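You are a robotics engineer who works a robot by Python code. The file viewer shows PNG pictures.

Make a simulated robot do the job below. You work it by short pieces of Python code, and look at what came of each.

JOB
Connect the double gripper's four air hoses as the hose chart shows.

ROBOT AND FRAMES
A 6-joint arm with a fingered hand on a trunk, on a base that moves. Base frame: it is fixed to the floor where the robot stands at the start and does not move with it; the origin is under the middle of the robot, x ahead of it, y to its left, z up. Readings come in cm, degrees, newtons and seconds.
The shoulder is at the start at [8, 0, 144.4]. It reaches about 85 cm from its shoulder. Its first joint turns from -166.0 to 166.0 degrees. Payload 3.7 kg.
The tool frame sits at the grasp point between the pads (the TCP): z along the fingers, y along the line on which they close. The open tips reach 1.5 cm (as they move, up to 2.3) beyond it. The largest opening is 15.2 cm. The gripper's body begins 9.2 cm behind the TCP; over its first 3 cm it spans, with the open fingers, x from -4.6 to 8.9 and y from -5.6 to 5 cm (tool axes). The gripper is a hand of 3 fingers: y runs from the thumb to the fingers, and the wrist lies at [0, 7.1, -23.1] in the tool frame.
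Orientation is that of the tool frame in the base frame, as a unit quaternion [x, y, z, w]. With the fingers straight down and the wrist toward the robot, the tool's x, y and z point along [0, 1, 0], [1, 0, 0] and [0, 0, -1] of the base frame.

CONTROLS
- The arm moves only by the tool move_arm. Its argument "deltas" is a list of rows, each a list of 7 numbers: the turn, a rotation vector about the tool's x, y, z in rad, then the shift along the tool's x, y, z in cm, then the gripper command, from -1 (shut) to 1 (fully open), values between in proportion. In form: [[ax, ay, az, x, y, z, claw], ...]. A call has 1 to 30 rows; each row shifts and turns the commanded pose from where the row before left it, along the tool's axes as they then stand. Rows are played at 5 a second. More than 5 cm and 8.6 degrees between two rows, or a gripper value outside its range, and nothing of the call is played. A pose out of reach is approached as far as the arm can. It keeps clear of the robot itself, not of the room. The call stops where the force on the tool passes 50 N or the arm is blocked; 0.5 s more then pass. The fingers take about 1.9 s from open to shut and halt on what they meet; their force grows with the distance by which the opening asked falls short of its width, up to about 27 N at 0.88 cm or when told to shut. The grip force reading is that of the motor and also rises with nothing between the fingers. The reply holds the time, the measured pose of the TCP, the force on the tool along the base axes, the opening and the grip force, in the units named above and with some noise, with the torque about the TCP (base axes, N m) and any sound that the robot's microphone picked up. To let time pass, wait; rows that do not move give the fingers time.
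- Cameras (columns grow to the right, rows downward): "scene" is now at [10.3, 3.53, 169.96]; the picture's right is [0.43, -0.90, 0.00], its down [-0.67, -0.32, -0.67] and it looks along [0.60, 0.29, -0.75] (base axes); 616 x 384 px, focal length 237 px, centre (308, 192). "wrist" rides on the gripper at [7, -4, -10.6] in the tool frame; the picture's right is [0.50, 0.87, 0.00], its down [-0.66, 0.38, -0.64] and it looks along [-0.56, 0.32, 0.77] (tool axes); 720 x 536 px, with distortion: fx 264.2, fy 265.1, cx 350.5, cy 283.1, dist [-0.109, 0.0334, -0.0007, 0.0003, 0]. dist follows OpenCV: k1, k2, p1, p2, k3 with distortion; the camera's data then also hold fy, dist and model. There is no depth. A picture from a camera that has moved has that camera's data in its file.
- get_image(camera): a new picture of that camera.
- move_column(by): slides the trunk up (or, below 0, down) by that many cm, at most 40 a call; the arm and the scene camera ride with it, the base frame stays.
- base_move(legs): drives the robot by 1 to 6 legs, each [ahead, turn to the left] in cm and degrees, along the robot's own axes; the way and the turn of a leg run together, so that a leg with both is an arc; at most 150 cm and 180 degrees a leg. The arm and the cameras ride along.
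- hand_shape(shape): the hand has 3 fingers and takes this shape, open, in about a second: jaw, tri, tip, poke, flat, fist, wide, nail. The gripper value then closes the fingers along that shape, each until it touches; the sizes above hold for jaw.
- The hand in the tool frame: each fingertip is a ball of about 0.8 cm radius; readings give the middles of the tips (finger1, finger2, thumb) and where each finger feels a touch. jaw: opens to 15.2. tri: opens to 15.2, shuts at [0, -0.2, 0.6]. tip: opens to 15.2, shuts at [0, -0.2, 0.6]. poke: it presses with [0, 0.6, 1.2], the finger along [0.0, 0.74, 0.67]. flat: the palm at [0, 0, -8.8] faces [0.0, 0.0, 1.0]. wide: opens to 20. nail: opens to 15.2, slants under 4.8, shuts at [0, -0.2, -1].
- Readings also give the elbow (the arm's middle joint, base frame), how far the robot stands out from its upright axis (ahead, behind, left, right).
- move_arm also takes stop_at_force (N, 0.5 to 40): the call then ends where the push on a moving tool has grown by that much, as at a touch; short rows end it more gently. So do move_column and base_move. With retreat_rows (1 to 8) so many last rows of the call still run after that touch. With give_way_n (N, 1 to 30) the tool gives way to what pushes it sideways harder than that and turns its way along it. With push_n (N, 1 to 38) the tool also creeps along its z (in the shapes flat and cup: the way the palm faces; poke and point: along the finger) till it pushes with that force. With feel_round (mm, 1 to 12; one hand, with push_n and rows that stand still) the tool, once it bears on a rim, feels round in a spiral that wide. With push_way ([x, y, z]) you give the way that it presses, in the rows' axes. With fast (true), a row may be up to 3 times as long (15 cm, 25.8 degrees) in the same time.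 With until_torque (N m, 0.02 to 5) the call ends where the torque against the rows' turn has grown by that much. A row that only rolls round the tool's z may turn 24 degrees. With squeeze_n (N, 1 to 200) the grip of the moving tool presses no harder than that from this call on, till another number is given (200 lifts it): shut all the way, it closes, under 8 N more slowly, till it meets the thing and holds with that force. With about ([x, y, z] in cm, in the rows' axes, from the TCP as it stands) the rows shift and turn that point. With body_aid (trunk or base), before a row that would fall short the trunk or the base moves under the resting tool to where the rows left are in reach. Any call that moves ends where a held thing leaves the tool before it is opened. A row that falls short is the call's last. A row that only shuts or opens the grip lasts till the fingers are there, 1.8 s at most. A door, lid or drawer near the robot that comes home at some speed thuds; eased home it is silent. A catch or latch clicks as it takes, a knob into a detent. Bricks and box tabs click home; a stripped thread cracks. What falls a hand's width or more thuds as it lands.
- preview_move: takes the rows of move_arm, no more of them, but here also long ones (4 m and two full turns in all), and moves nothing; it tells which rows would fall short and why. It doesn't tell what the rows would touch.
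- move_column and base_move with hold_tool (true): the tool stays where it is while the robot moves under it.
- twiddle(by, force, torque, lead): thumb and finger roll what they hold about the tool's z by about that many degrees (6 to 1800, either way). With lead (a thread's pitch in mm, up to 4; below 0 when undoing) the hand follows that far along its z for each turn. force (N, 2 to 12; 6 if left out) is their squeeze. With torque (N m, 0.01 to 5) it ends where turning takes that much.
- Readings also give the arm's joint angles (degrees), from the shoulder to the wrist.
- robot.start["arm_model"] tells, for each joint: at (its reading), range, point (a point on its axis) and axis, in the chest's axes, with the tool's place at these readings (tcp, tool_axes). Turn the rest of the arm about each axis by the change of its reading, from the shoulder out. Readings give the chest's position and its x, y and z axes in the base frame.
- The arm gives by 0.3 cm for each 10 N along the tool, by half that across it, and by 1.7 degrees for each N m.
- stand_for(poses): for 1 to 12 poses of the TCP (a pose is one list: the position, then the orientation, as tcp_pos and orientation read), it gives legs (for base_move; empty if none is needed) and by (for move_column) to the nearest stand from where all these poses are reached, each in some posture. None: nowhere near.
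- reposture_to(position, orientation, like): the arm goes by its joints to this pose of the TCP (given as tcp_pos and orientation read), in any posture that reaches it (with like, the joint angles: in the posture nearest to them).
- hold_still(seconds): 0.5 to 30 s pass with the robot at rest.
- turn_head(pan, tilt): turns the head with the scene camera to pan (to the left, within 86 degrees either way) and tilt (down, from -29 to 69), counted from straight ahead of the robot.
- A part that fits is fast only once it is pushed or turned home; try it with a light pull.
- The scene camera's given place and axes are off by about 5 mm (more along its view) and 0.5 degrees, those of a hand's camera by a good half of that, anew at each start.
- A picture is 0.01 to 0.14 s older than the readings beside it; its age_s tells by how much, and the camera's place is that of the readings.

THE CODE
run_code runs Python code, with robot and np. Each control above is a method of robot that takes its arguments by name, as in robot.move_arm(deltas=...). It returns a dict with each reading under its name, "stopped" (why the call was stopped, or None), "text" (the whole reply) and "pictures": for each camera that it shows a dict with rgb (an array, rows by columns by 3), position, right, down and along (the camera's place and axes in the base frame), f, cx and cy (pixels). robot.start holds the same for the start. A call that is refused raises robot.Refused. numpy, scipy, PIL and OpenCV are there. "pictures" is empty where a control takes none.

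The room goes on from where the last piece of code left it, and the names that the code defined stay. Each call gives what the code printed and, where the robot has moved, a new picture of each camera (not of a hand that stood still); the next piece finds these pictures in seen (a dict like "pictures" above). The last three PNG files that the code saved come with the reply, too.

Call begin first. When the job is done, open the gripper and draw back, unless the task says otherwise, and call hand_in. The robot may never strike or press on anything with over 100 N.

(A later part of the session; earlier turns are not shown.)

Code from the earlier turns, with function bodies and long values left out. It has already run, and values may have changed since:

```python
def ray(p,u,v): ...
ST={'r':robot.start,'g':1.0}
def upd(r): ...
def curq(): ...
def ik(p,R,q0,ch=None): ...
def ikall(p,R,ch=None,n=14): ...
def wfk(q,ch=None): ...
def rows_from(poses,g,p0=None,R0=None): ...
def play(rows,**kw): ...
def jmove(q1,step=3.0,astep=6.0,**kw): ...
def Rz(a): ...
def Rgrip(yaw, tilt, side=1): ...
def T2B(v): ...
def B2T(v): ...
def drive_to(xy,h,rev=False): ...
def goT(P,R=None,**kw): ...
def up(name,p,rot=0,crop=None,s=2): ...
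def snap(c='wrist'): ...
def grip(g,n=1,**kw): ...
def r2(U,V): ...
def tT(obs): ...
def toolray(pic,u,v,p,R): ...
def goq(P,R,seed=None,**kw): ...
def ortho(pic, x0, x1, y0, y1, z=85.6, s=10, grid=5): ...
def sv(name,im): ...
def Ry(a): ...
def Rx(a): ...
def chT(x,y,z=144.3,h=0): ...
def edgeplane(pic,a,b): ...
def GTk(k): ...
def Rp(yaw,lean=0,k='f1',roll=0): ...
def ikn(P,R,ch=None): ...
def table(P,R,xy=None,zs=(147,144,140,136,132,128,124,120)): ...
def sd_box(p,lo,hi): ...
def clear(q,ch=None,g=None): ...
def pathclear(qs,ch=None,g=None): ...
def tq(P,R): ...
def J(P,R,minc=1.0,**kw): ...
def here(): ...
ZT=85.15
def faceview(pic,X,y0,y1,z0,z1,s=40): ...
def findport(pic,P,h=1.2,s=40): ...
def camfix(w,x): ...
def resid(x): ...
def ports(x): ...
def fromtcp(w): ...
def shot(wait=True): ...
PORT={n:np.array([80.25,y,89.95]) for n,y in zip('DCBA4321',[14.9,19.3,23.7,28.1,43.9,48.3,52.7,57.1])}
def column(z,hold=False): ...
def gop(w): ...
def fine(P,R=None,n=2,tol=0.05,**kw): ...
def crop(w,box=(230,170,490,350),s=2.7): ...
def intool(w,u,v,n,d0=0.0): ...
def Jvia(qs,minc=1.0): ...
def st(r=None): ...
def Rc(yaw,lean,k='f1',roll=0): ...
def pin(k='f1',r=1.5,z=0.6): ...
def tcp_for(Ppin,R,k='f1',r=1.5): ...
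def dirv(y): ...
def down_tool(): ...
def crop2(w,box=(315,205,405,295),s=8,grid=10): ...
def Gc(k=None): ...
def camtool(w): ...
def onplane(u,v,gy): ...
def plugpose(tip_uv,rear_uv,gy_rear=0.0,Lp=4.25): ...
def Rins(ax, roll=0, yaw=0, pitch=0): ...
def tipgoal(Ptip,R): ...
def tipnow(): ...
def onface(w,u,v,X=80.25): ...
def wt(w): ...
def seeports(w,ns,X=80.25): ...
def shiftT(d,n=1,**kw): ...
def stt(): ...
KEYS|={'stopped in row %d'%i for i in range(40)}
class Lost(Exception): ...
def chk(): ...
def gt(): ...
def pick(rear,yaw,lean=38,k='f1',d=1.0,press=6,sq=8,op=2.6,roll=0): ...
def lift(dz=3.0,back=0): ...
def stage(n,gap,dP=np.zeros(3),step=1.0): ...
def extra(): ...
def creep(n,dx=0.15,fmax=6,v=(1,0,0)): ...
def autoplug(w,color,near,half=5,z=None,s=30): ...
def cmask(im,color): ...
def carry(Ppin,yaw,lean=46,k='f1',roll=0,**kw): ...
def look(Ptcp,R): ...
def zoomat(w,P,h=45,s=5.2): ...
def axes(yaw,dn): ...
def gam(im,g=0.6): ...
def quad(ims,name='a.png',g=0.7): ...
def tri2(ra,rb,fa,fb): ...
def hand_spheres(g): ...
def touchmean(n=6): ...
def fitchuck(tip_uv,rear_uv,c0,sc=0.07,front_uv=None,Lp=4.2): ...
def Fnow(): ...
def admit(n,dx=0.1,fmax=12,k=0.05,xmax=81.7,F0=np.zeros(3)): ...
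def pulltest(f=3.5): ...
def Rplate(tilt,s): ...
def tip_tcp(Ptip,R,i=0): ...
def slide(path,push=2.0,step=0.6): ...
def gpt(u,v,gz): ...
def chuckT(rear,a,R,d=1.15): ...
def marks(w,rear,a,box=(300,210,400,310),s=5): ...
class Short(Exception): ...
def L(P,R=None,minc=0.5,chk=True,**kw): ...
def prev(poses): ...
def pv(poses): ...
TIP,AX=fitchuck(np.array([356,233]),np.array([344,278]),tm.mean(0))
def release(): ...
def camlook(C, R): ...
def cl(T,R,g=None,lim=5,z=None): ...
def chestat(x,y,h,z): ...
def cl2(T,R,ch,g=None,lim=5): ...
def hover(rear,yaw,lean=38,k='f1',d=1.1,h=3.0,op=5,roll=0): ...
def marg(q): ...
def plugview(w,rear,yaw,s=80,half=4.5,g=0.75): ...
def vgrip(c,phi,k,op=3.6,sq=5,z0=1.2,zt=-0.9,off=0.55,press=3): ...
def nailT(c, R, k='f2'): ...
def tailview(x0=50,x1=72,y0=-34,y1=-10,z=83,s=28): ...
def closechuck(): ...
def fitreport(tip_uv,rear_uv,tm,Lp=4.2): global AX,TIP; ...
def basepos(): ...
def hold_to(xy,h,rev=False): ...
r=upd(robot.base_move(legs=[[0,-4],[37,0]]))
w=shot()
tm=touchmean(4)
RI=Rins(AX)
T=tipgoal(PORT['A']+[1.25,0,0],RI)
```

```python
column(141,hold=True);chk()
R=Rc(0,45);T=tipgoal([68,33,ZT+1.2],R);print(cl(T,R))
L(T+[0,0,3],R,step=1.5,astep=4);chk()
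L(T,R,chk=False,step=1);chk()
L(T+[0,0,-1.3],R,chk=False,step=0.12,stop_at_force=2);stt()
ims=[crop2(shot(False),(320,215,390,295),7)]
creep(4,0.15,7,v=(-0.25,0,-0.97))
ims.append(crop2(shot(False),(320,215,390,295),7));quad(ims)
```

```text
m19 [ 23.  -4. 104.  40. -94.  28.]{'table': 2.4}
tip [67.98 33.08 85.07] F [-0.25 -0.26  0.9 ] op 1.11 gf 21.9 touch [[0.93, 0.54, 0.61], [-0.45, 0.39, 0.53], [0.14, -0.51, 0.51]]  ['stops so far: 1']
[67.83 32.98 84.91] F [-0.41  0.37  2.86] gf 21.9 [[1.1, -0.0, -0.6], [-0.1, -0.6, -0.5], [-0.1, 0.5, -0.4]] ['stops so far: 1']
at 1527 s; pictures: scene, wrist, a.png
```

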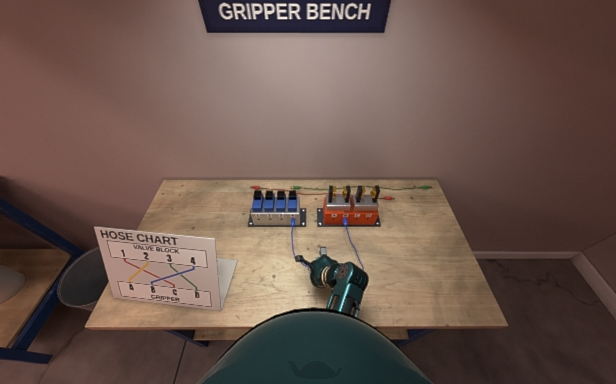

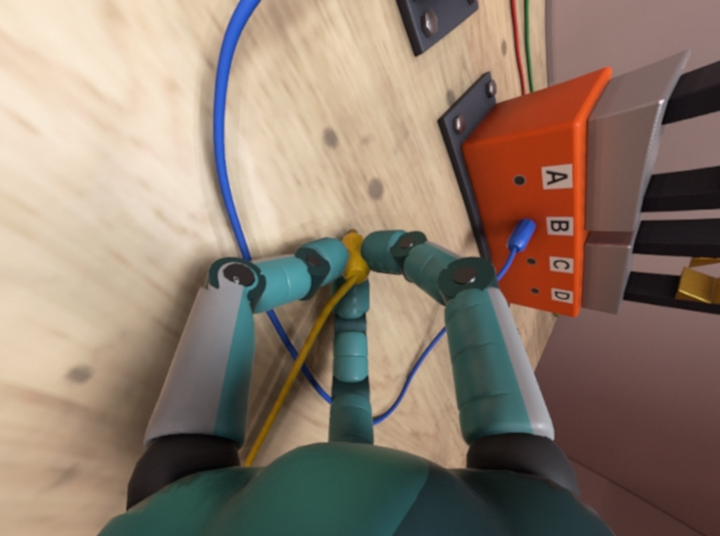

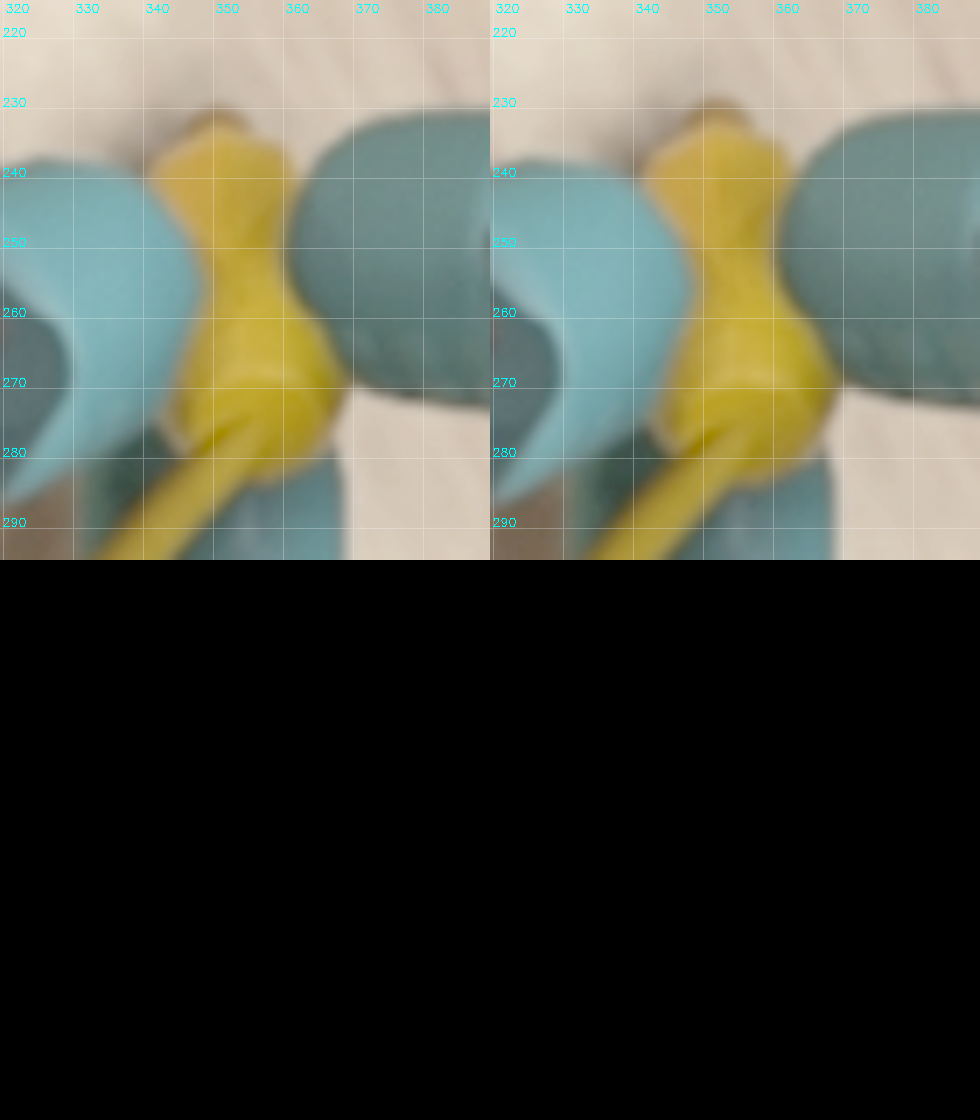

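```python
print(type(KEYS))
try: KEYS.add('stops so far')
except AttributeError: KEYS=list(KEYS)+['stops so far']
creep(4,0.15,7,v=(-0.25,0,-0.97))
ims=[crop2(shot(False),(320,215,390,295),7)];quad(ims)
```

```text
<class 'set'>
[67.78 33.   84.89] F [-0.6   0.21  4.14] gf 22.2 [[0.9, -0.0, -0.5], [-0.2, -0.6, -0.5], [-0.1, 0.5, -0.5]] 
[67.75 33.09 85.05] F [-1.02  0.13  5.79] gf 22.0 [[1.0, 0.0, -0.6], [-0.2, -0.5, -0.5], [-0.1, 0.4, -0.4]] 
[67.7  33.02 84.85] F [-1.73 -0.09  7.94] gf 21.9 [[1.1, 0.0, -0.7], [-0.2, -0.6, -0.4], [-0.1, 0.5, -0.4]]
at 1533 s; pictures: scene, wrist, a.png
```

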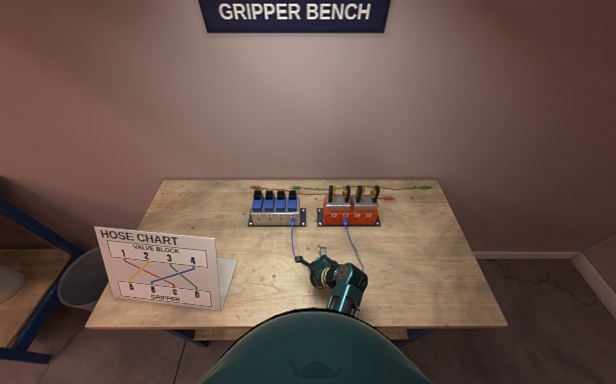

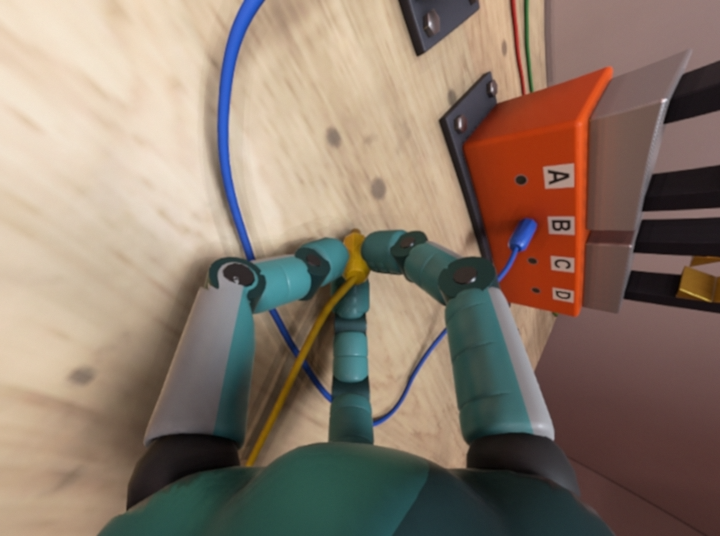

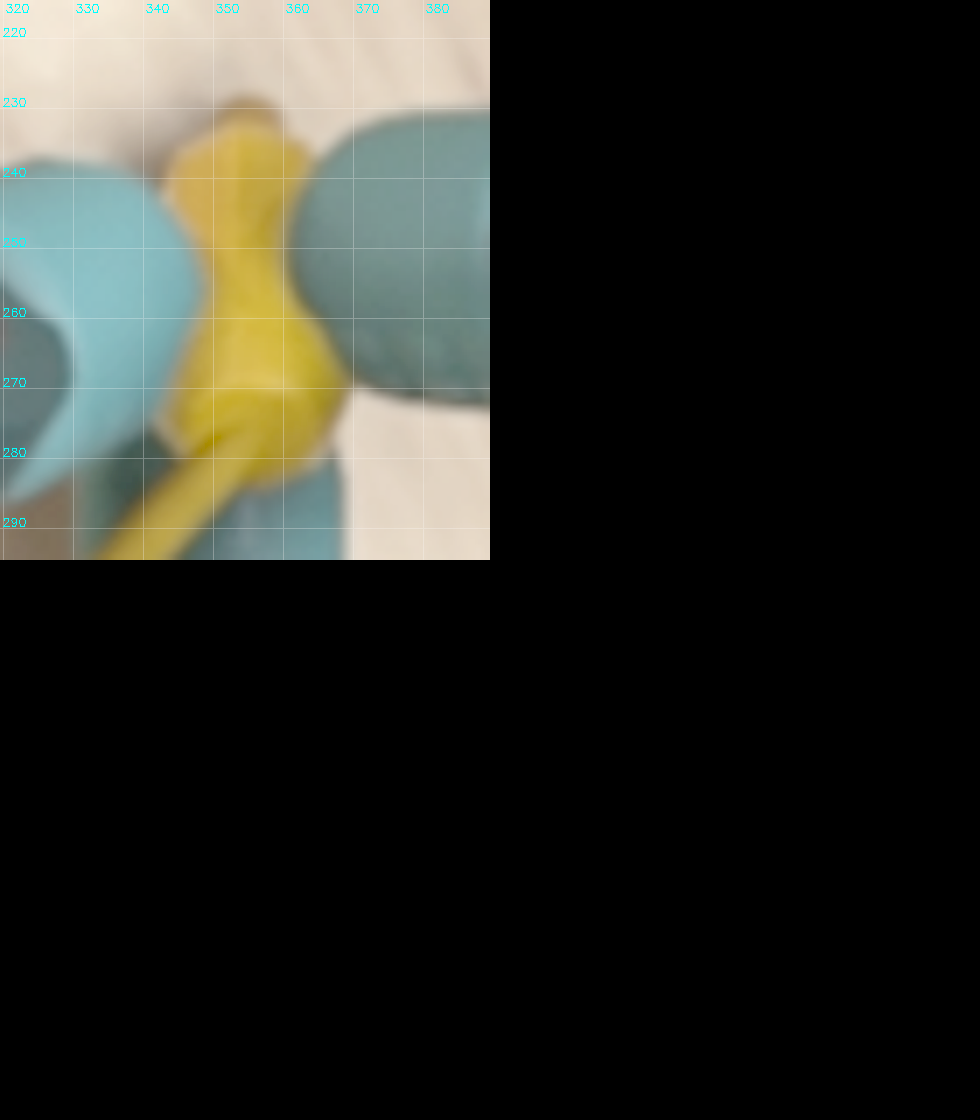

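```python
creep(4,0.16,10,v=(-0.8,0,-0.6))
ims=[crop2(shot(False),(320,215,390,295),7)];quad(ims)
```

```text
[67.63 32.98 84.74] F [-0.95  0.28  7.71] gf 21.4 [[1.1, 0.0, -0.6], [-0.1, -0.6, -0.4], [-0.2, 0.5, -0.4]] 
[67.55 32.97 84.76] F [-0.13  0.32  7.7 ] gf 21.9 [[1.0, 0.0, -0.6], [-0.1, -0.6, -0.4], [-0.2, 0.5, -0.4]] 
[67.5  32.98 84.72] F [1.1  0.13 8.14] gf 22.1 [[1.1, 0.1, -0.6], [-0.2, -0.5, -0.4], [-0.1, 0.5, -0.4]] 
[67.51 32.9  84.54] F [1.27 0.25 8.61] gf 21.5 [[1.1, -0.0, -0.6], [-0.1, -0.5, -0.4], [-0.1, 0.5, -0.4]]
at 1539 s; pictures: scene, wrist, a.png
```

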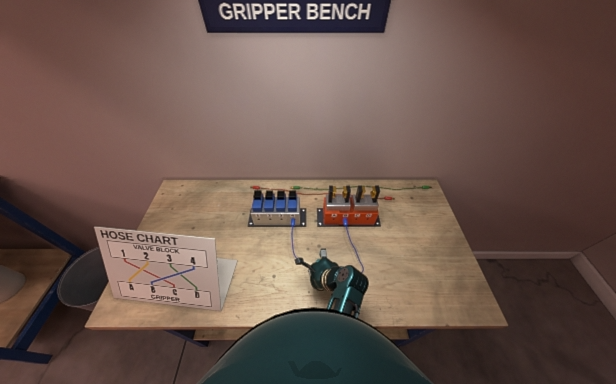

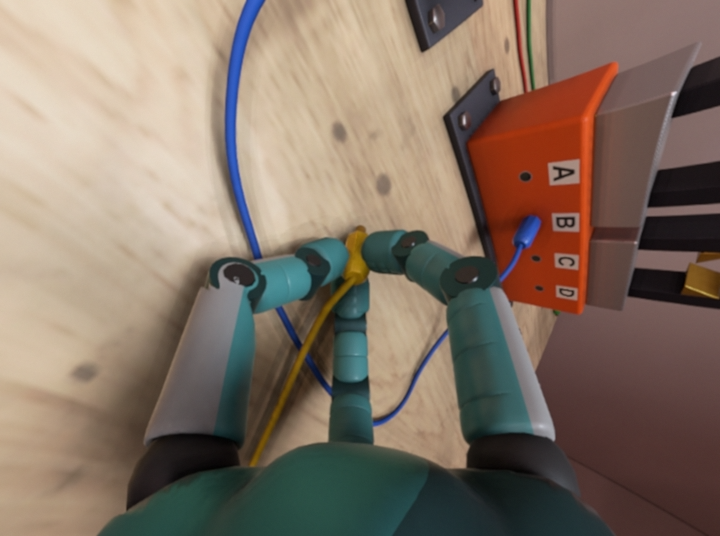

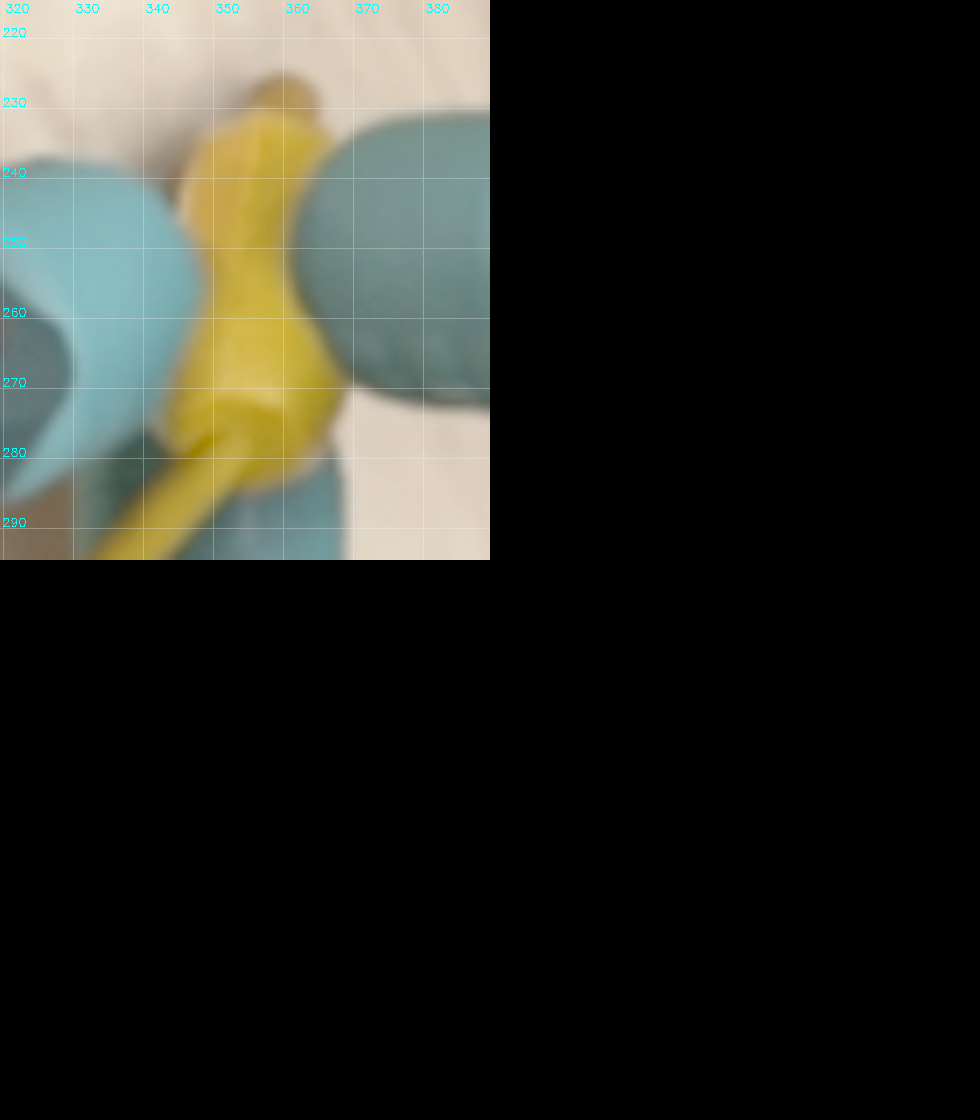

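```python
shiftT([0.2,0,1.5],5);chk()
L([70,28.5,94],Rc(0,80),step=1.2,astep=4);chk()
column(134,hold=True);chk()
w=shot();tm=touchmean(4);print(tm,tm.mean(0))
sv('a.png',crop2(w,(310,210,390,300),10))
```

```text
[[ 1.    0.01 -0.61]
 [-0.09 -0.43 -0.48]
 [-0.2   0.47 -0.45]] [ 0.24  0.01 -0.51]
at 1547 s; pictures: scene, wrist, a.png
```

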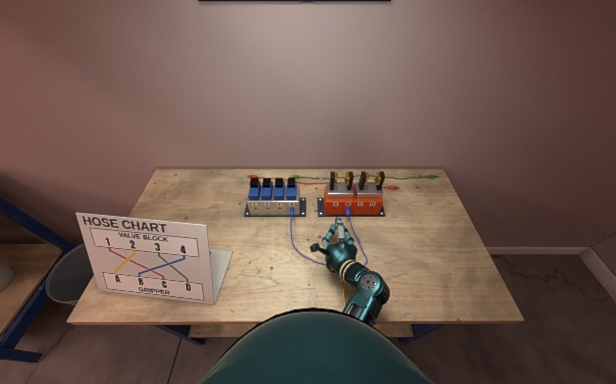

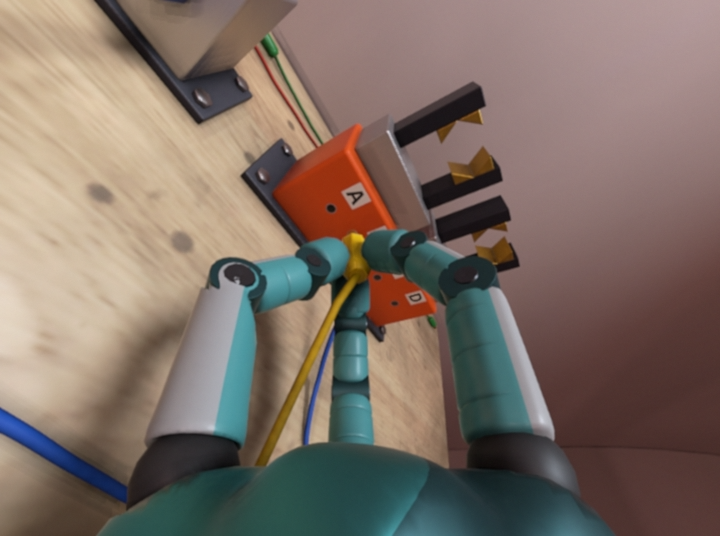

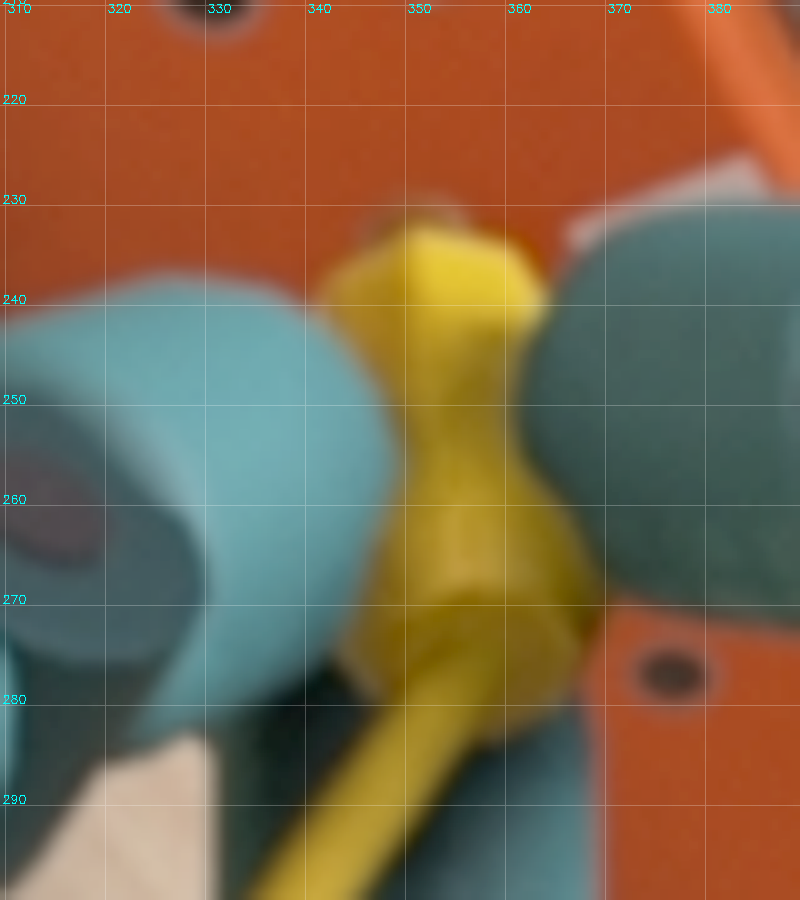

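```python
fitreport([351.5,233.3],[356.3,276.3],tm,4.2)
RI=Rins(AX,pitch=4.5)
T=tipgoal(PORT['A']+[-2.2,0,0],RI);print(cl(T,RI))
L(T+[0,0,2.0],RI,chk=False,step=1,astep=3);chk()
L(T,RI,chk=False,step=0.3,stop_at_force=2.5);chk()
w=shot();stt();print(seeports(w,['A','C','D']))
sv('a.png',crop2(w,(290,170,410,290),7))
```

```text
tip [ 0.18  0.08 -3.8 ] rear [ 0.34 -0.04  0.4 ] theta 92.2 yaw 1.6 res [-0.13  0.01 -0.36  0.04  1.01 -0.46] sd [0.04 0.06 0.01 0.01 0.1 ]
finger front beyond sleeve front: [-1.16 -1.22 -1.25]
m23 [ 31.   0.  86.  69. -66. -18.]{'table': 0.3, 'grip': 4.5, 'apron': 4.0}
tip [78.05 28.15 90.05] F [-0.46  0.09  0.01] op 1.12 gf 22.3 touch [[0.84, 0.57, 0.57], [-0.29, 0.37, 0.53], [0.07, -0.51, 0.52]]  []
{'A': array([0.  , 0.11, 0.05]), 'C': array([0.  , 0.24, 0.05]), 'D': array([0.  , 0.35, 0.06])}
at 1553 s; pictures: scene, wrist, a.png
```

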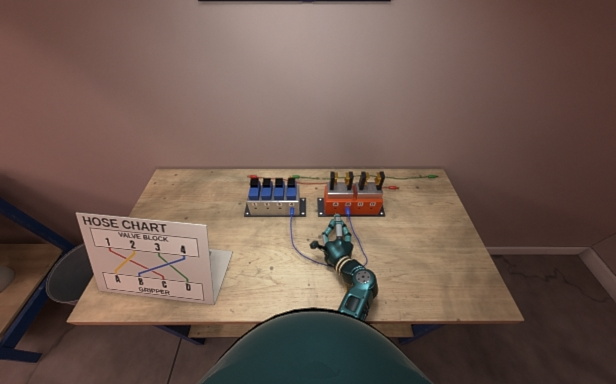

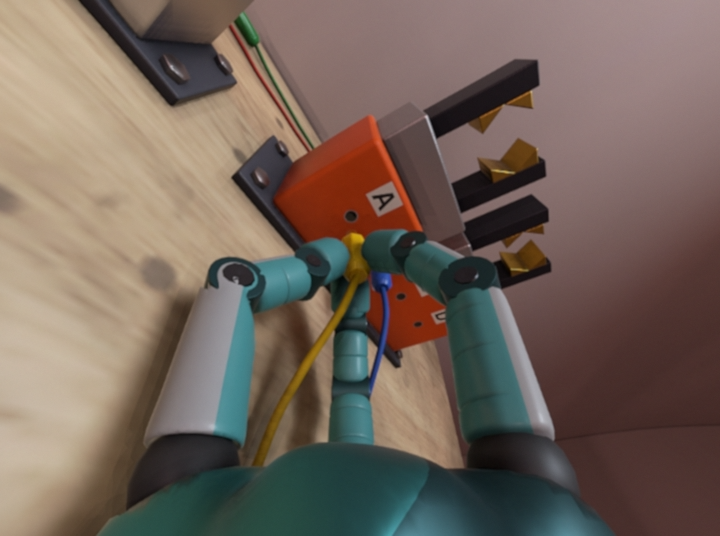

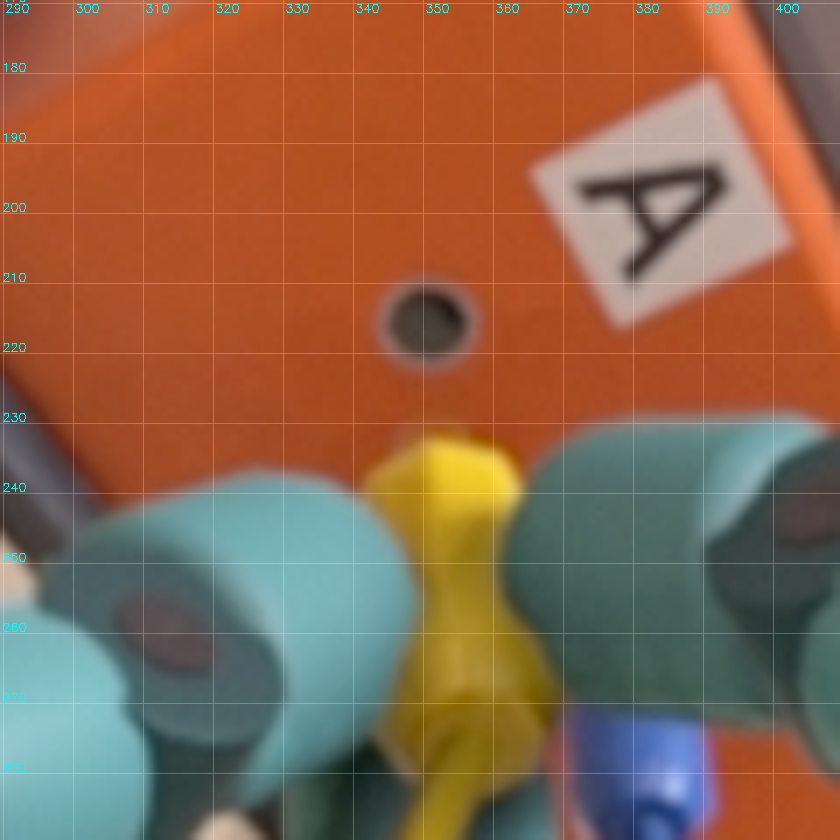

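```python
dP=seeports(w,['A'])['A']
stage('A',0.35,dP,step=0.4);stt()
ims=[crop2(shot(),(310,200,400,290),6)]
creep(7,0.13,4.5)
ims.append(crop2(shot(),(310,200,400,290),6));quad(ims)
```

```text
tip [79.99 28.36 89.99] F [-0.9  -0.56  2.5 ] op 1.12 gf 22.0 touch [[0.89, 0.51, 0.59], [-0.24, 0.42, 0.51], [0.06, -0.53, 0.48]]  []
[80.   28.38 89.94] F [-0.95  0.26  0.38] gf 22.1 [[1.1, 0.1, -0.6], [-0.1, -0.6, -0.5], [-0.1, 0.5, -0.5]] 
[80.19 28.29 90.  ] F [-0.44  0.09  0.53] gf 22.3 [[1.0, 0.0, -0.6], [-0.0, -0.5, -0.5], [-0.1, 0.5, -0.5]] 
[80.28 28.31 89.95] F [-1.04 -0.83  0.98] gf 22.0 [[1.1, 0.0, -0.6], [-0.1, -0.6, -0.5], [-0.1, 0.4, -0.5]] 
[80.31 28.3  89.96] F [-1.37 -0.4   0.73] gf 22.3 [[1.0, 0.1, -0.6], [-0.1, -0.5, -0.5], [-0.1, 0.5, -0.4]] 
[80.38 28.25 89.93] F [-3.09 -0.78  0.88] gf 22.0 [[1.1, 0.1, -0.6], [-0.1, -0.5, -0.6], [-0.2, 0.5, -0.4]] 
[80.58 28.22 89.96] F [-4.58 -0.71  0.83] gf 21.6 [[1.0, -0.0, -0.6], [-0.2, -0.6, -0.5], [-0.1, 0.5, -0.3]]
at 1569 s; pictures: scene, wrist, a.png
```

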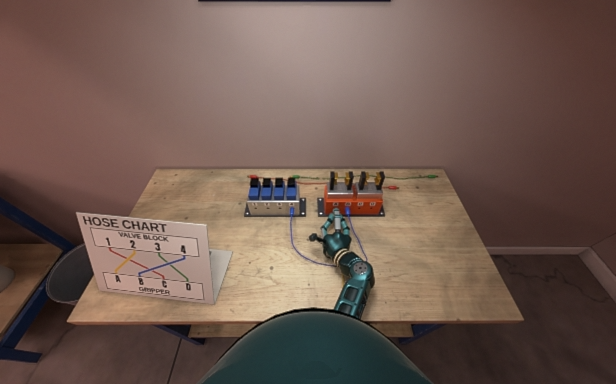

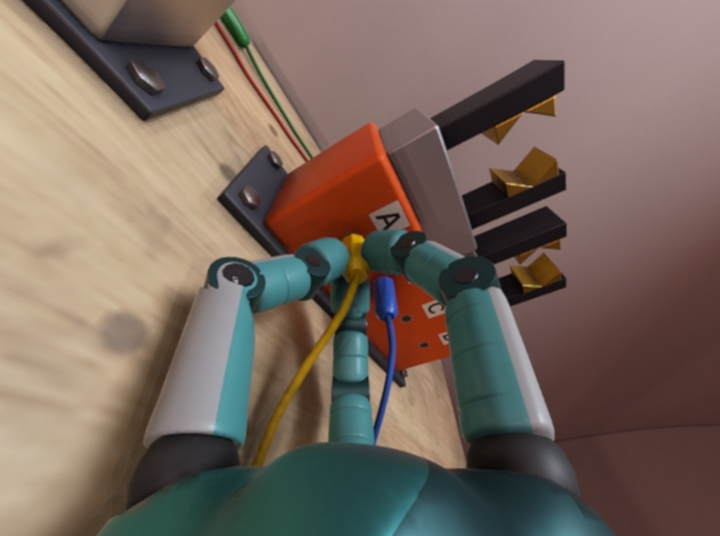

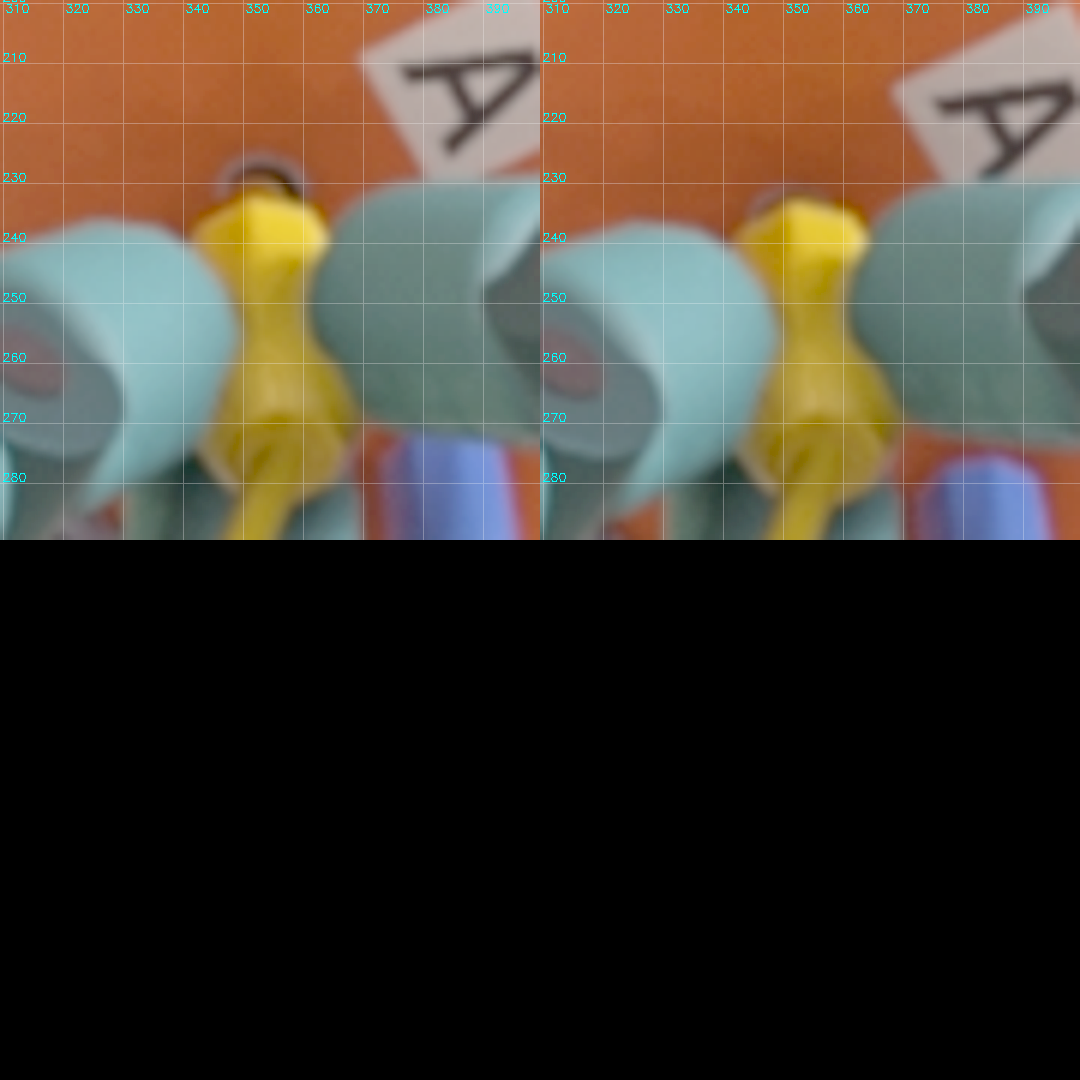

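```python
admit(10,0.1,12,F0=np.array([0,0,0.8]))
ims=[crop2(shot(False),(310,200,400,290),6)]
if not extra(): 
    print('second');admit(10,0.1,19,F0=np.array([0,0,0.8]))
ims.append(crop2(shot(False),(310,200,400,290),6));quad(ims)
```

```text
[80.62 28.21 89.95] F [-5.72 -0.65  0.76] gf 21.6 [[1.1, -0.0, -0.6], [-0.2, -0.5, -0.4], [-0.2, 0.5, -0.5]] 
[80.6  28.27 90.07] F [-6.9  -0.39  0.49] gf 21.6 [[1.0, -0.0, -0.6], [-0.2, -0.6, -0.5], [-0.2, 0.5, -0.4]] 
[80.66 28.29 90.08] F [-5.81 -0.51  0.64] gf 22.1 [[1.1, -0.0, -0.7], [-0.1, -0.6, -0.5], [-0.1, 0.5, -0.5]] 
[80.7  28.27 90.07] F [-6.66 -0.98  0.75] gf 21.6 [[1.0, -0.0, -0.6], [-0.2, -0.6, -0.5], [-0.1, 0.5, -0.5]] 
[80.71 28.27 90.07] F [-8.03 -1.08  0.76] gf 22.2 [[1.0, -0.0, -0.6], [-0.1, -0.5, -0.5], [-0.2, 0.5, -0.4]] 
[80.79 28.28 89.97] F [-7.65  0.14  0.86] gf 22.0 [[1.0, 0.1, -0.6], [-0.1, -0.5, -0.5], [-0.1, 0.5, -0.4]] 
[80.82 28.29 89.97] F [-8.95 -0.46  0.98] gf 22.3 [[1.1, 0.0, -0.6], [-0.2, -0.6, -0.5], [-0.2, 0.5, -0.4]] 
[80.87 28.2  89.98] F [-10.3    0.1    0.88] gf 21.5 [[1.0, 0.1, -0.6], [-0.1, -0.6, -0.4], [-0.2, 0.4, -0.4]] 
[80.9  28.2  89.96] F [-10.84   0.18   1.03] gf 22.5 [[1.1, -0.0, -0.6], [-0.2, -0.6, -0.3], [-0.2, 0.5, -0.5]] 
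[80.98 28.2  89.91] F [-12.73   0.13   0.67] gf 21.9 [[1.0, 0.1, -0.6], [-0.1, -0.5, -0.4], [-0.2, 0.5, -0.4]] 
second
[81.02 28.21 89.91] F [-13.39  -0.57   0.91] gf 21.7 [[1.0, 0.0, -0.6], [-0.1, -0.6, -0.3], [-0.2, 0.5, -0.5]] 
[81.05 28.14 89.88] F [-14.7    0.21   0.66] gf 21.7 [[1.1, 0.0, -0.6], [-0.2, -0.6, -0.4], [-0.1, 0.6, -0.4]] 
[81.17 28.15 89.94] F [-15.84  -0.8    1.42] gf 21.5 [[1.1, 0.1, -0.6], [-0.1, -0.5, -0.4], [-0.1, 0.5, -0.4]] 
[81.18 28.14 89.96] F [-16.63  -0.11   0.7 ] gf 22.0 [[1.1, 0.0, -0.6], [-0.1, -0.6, -0.4], [-0.1, 0.5, -0.4]] 
[81.42 28.21 89.96] F [-16.21   0.25  -0.01] gf 22.1 [[1.0, 0.0, -0.7], [-0.1, -0.5, -0.4], [-0.2, 0.5, -0.4]] 
[81.44 28.2  89.96] F [-16.71   0.14   0.46] gf 21.7 [[1.0, -0.1, -0.6], [-0.1, -0.3, -0.4], [-0.1, 0.4, -0.4]] 
[81.43 28.1  89.85] F [-17.71   0.15   0.55] gf 21.6 [[1.0, 0.0, -0.6], [-0.1, -0.4, -0.4], [-0.2, 0.5, -0.4]] 
[81.4  28.16 89.9 ] F [-17.45   1.26   0.03] gf 22.2 [[1.0, -0.0, -0.6], [-0.1, -0.4, -0.4], [-0.1, 0.5, -0.4]] ['heard: snap']
at 1595 s; pictures: scene, wrist, a.png
```

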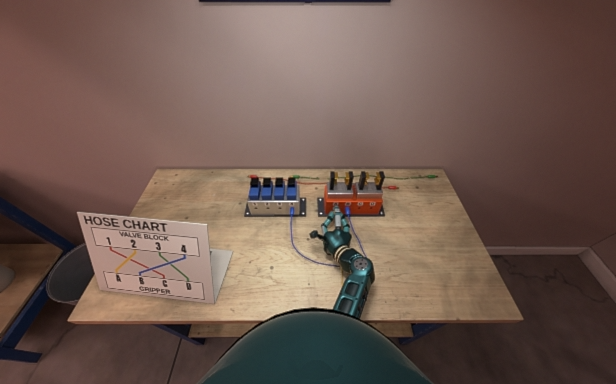

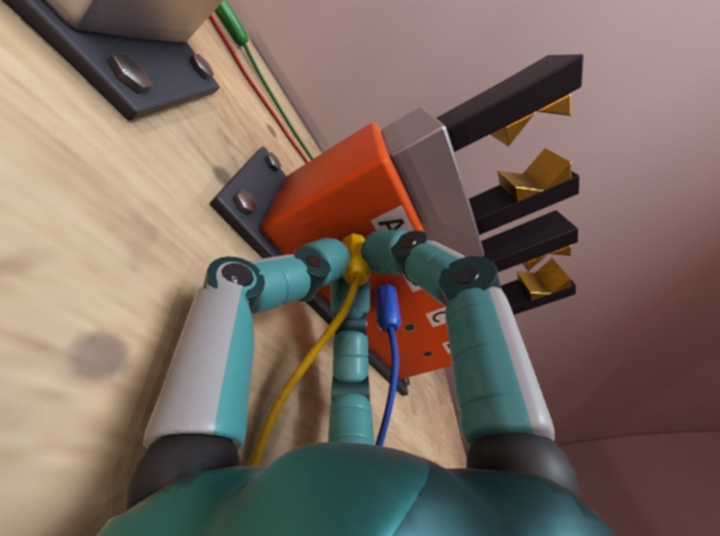

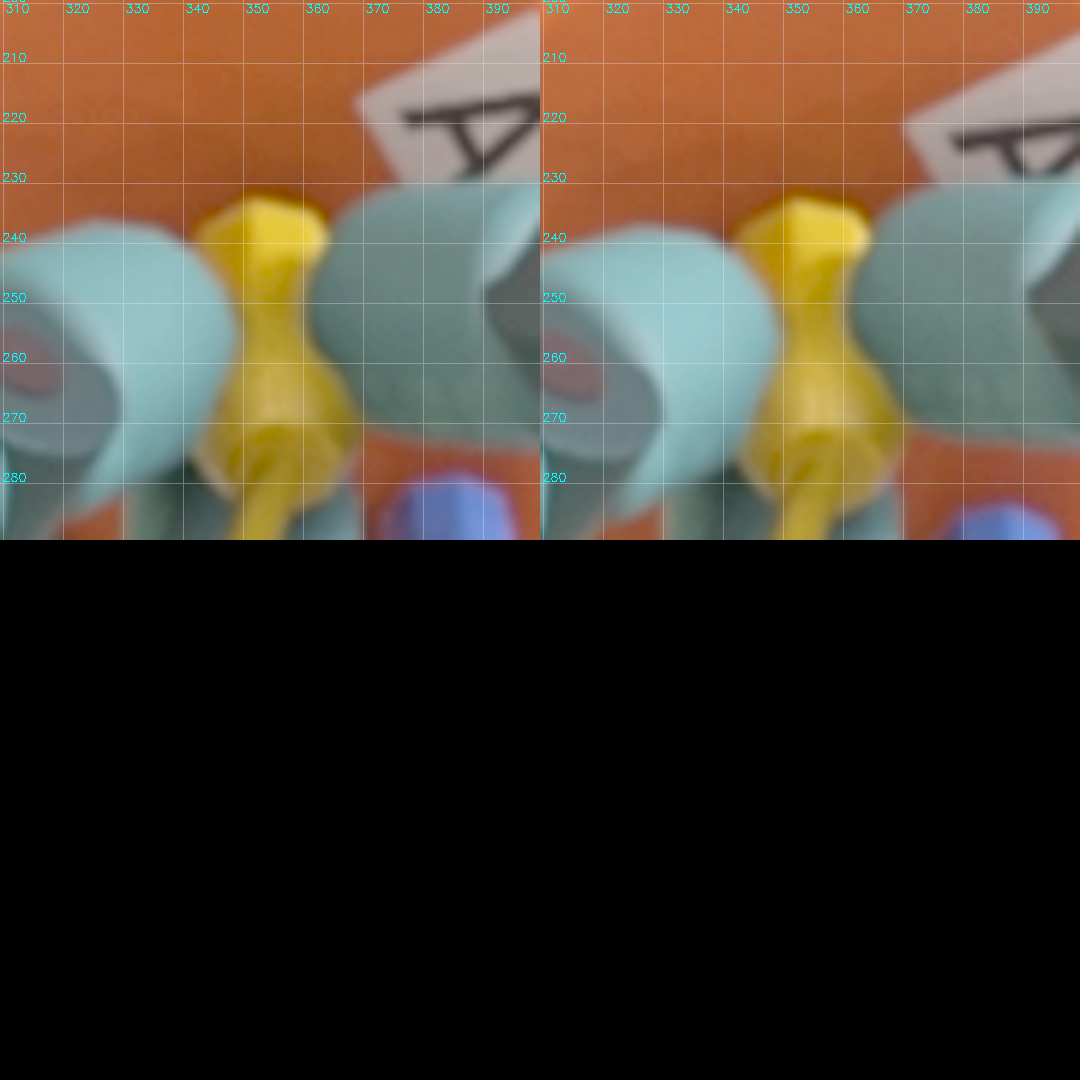

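```python
admit(2,0.08,20,xmax=82,F0=np.array([0,0,0.8]))
pulltest(3)
def release(side=0.0):
    shiftT([0.08,0,0]);grip(gop(2.8),4);gt()
    shiftT([-2.6,0,0.7],5,stop_at_force=3);print(ST['r']['stopped'],Fnow())
    shiftT([-1.5,side,3],5,stop_at_force=3);print(ST['r']['stopped'],Fnow())
    shiftT([-2,side,6],5,stop_at_force=3);print(ST['r']['stopped'],Fnow())
release(0.7)
w=shot()
```

```text
[81.41 28.17 89.88] F [-18.6    0.35   1.9 ] gf 21.4 [[1.1, 0.1, -0.7], [-0.1, -0.4, -0.4], [-0.1, 0.5, -0.3]] 
[81.42 28.18 89.88] F [-20.77   0.11   1.31] gf 21.8 [[1.1, -0.0, -0.6], [-0.1, -0.3, -0.4], [-0.2, 0.5, -0.4]] 
 pull [81.41 28.18 89.88] [-17.73  -0.52   0.74] 
 pull [81.4  28.18 89.89] [-13.77   0.06  -0.03] 
 pull [81.38 28.18 89.89] [-9.68  0.69 -0.42] 
 pull [81.36 28.18 89.89] [-5.76 -0.77 -0.5 ] 
 pull [81.35 28.19 89.9 ] [-3.87  0.5  -0.82] 
 pull [81.5  28.06 89.83] [-2.54 -0.26 -1.61] 
 pull [81.49 28.06 89.84] [-1.    0.18 -2.18] 
 pull [81.49 28.06 89.85] [-1.15 -0.2  -2.39] 
 pull [81.47 28.02 89.84] [ 0.92  2.02 -1.02] 
 pull [81.45 28.03 89.83] [ 3.94  1.54 -0.5 ] 
  G tips [[2.3, 0.02, -0.63], [-1.11, -1.9, -0.54], [-1.08, 1.89, -0.63]] touch [] op 2.89 gf 0.1 F [0.95 0.53 0.79] z 89.96
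None [ 0.06  0.39 -0.4 ]
None [0.31 0.05 0.4 ]
None [-0.33 -0.15 -0.6 ]
at 1615 s; pictures: scene, wrist
```

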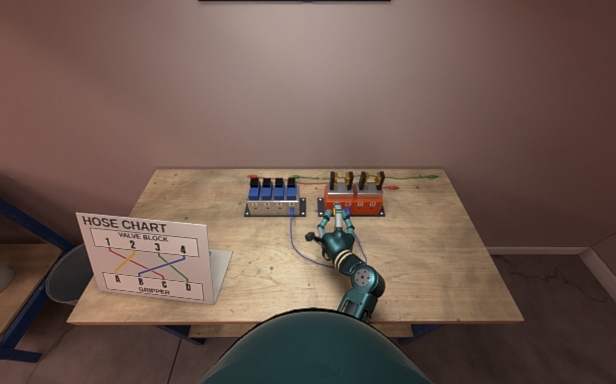

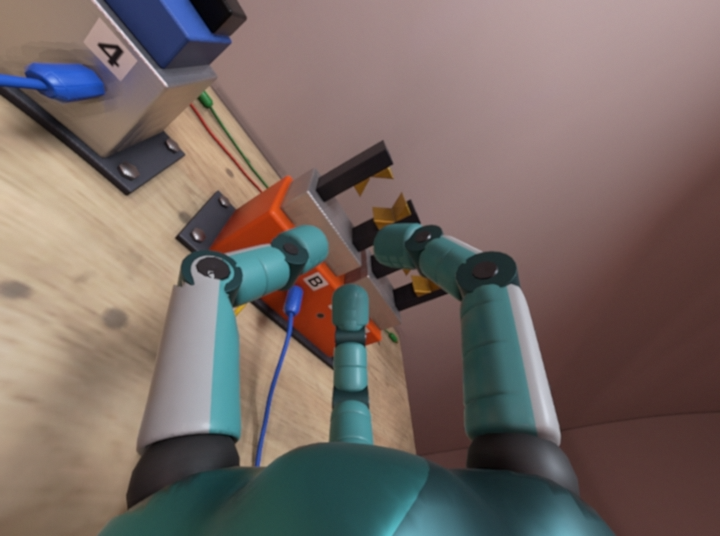

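```python
grip(gop(5),2)
column(147)
def turnpath():
    dy=basepos()[0][1]-29.1
    return [([42,10+dy,94],217,0),([48,6+dy,96],225,10),([52,4+dy,98],245,30),([57,6+dy,100],270,48),([62,16+dy,102],300,62),([66,28+dy,103],335,70)]
pth=turnpath()[::-1]+[([34,17,90],205,-20)]
res=pv([(P,Rc(y,l)) for P,y,l in pth]);print(res,here())
if res=='OK':
    for P,y,l in pth: L(P,Rc(y,l),step=3,astep=7)
w=shot();sv('a.png',gam(w['rgb'],0.7))
```

```text
OK [ 71.53  29.5  112.75]
off by [-0.27 -0.11  0.11] 0.5
off by [ 0.3   0.06 -0.11] 0.2
off by [-0.3   0.15  0.24] 0.4
off by [ 0.28 -0.09 -0.27] 0.5
at 1628 s; pictures: scene, wrist, a.png
```

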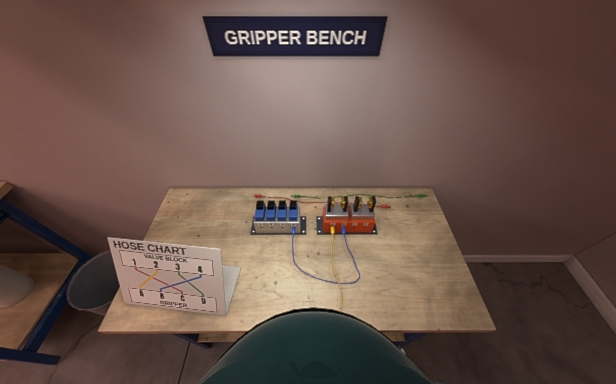

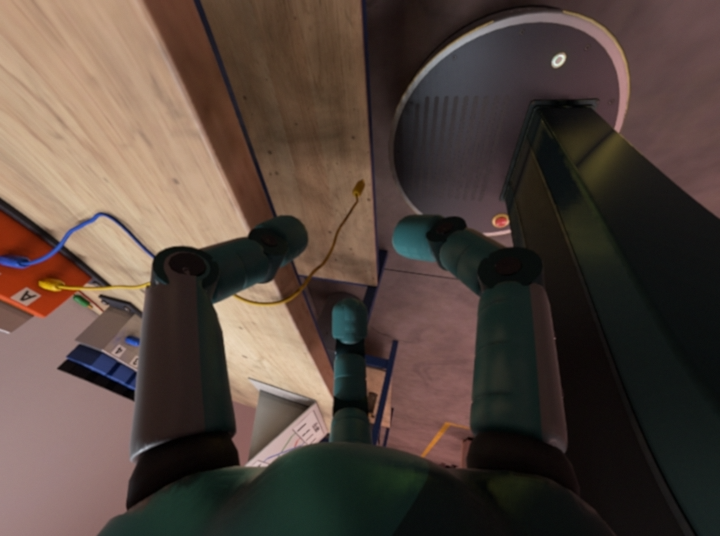

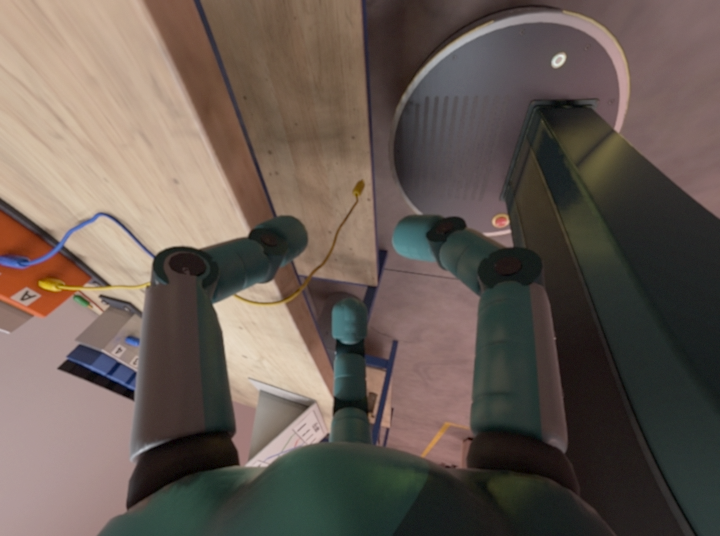

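```python
def onX(w,u,v,X=42.5):
    o,d=ray(wt(w),u,v);o=B2T(o);d=B2T(d);return o+d*(X-o[0])/d[0]
est=onX(w,358.5,190);print(est)
R=Rc(200,-40);n=dirv(200)
P=est+6*n;print(table(P+[0,0,18],R),table(P,R))
V0=w
L([P[0]-1,P[1],82],R)
column(131);print(here())
VA=look(est+4.5*n+[0,0,4.5],R)
VB=look(est+4.5*n+[0,0,-0.5],R)
quad([zoomat(VA,est+[0,0,-1],60,4),zoomat(VB,est+[0,0,-1],60,4)])
```

```text
[42.5  28.89 61.59]
147:23(e69) 144:21(e80) 140:17(e93) 136:13(e104) 132:10(e114) 128:6(e123) 124:3(e131) 120:1(e139) 147:- 144:- 140:- 136:10(e22) 132:20(e56) 128:23(e73) 124:19(e87) 120:15(e98)
off by [ 0.09 -0.01  0.3 ] 0.3
[36.01 26.66 66.32]
at 1635 s; pictures: scene, wrist, a.png
```

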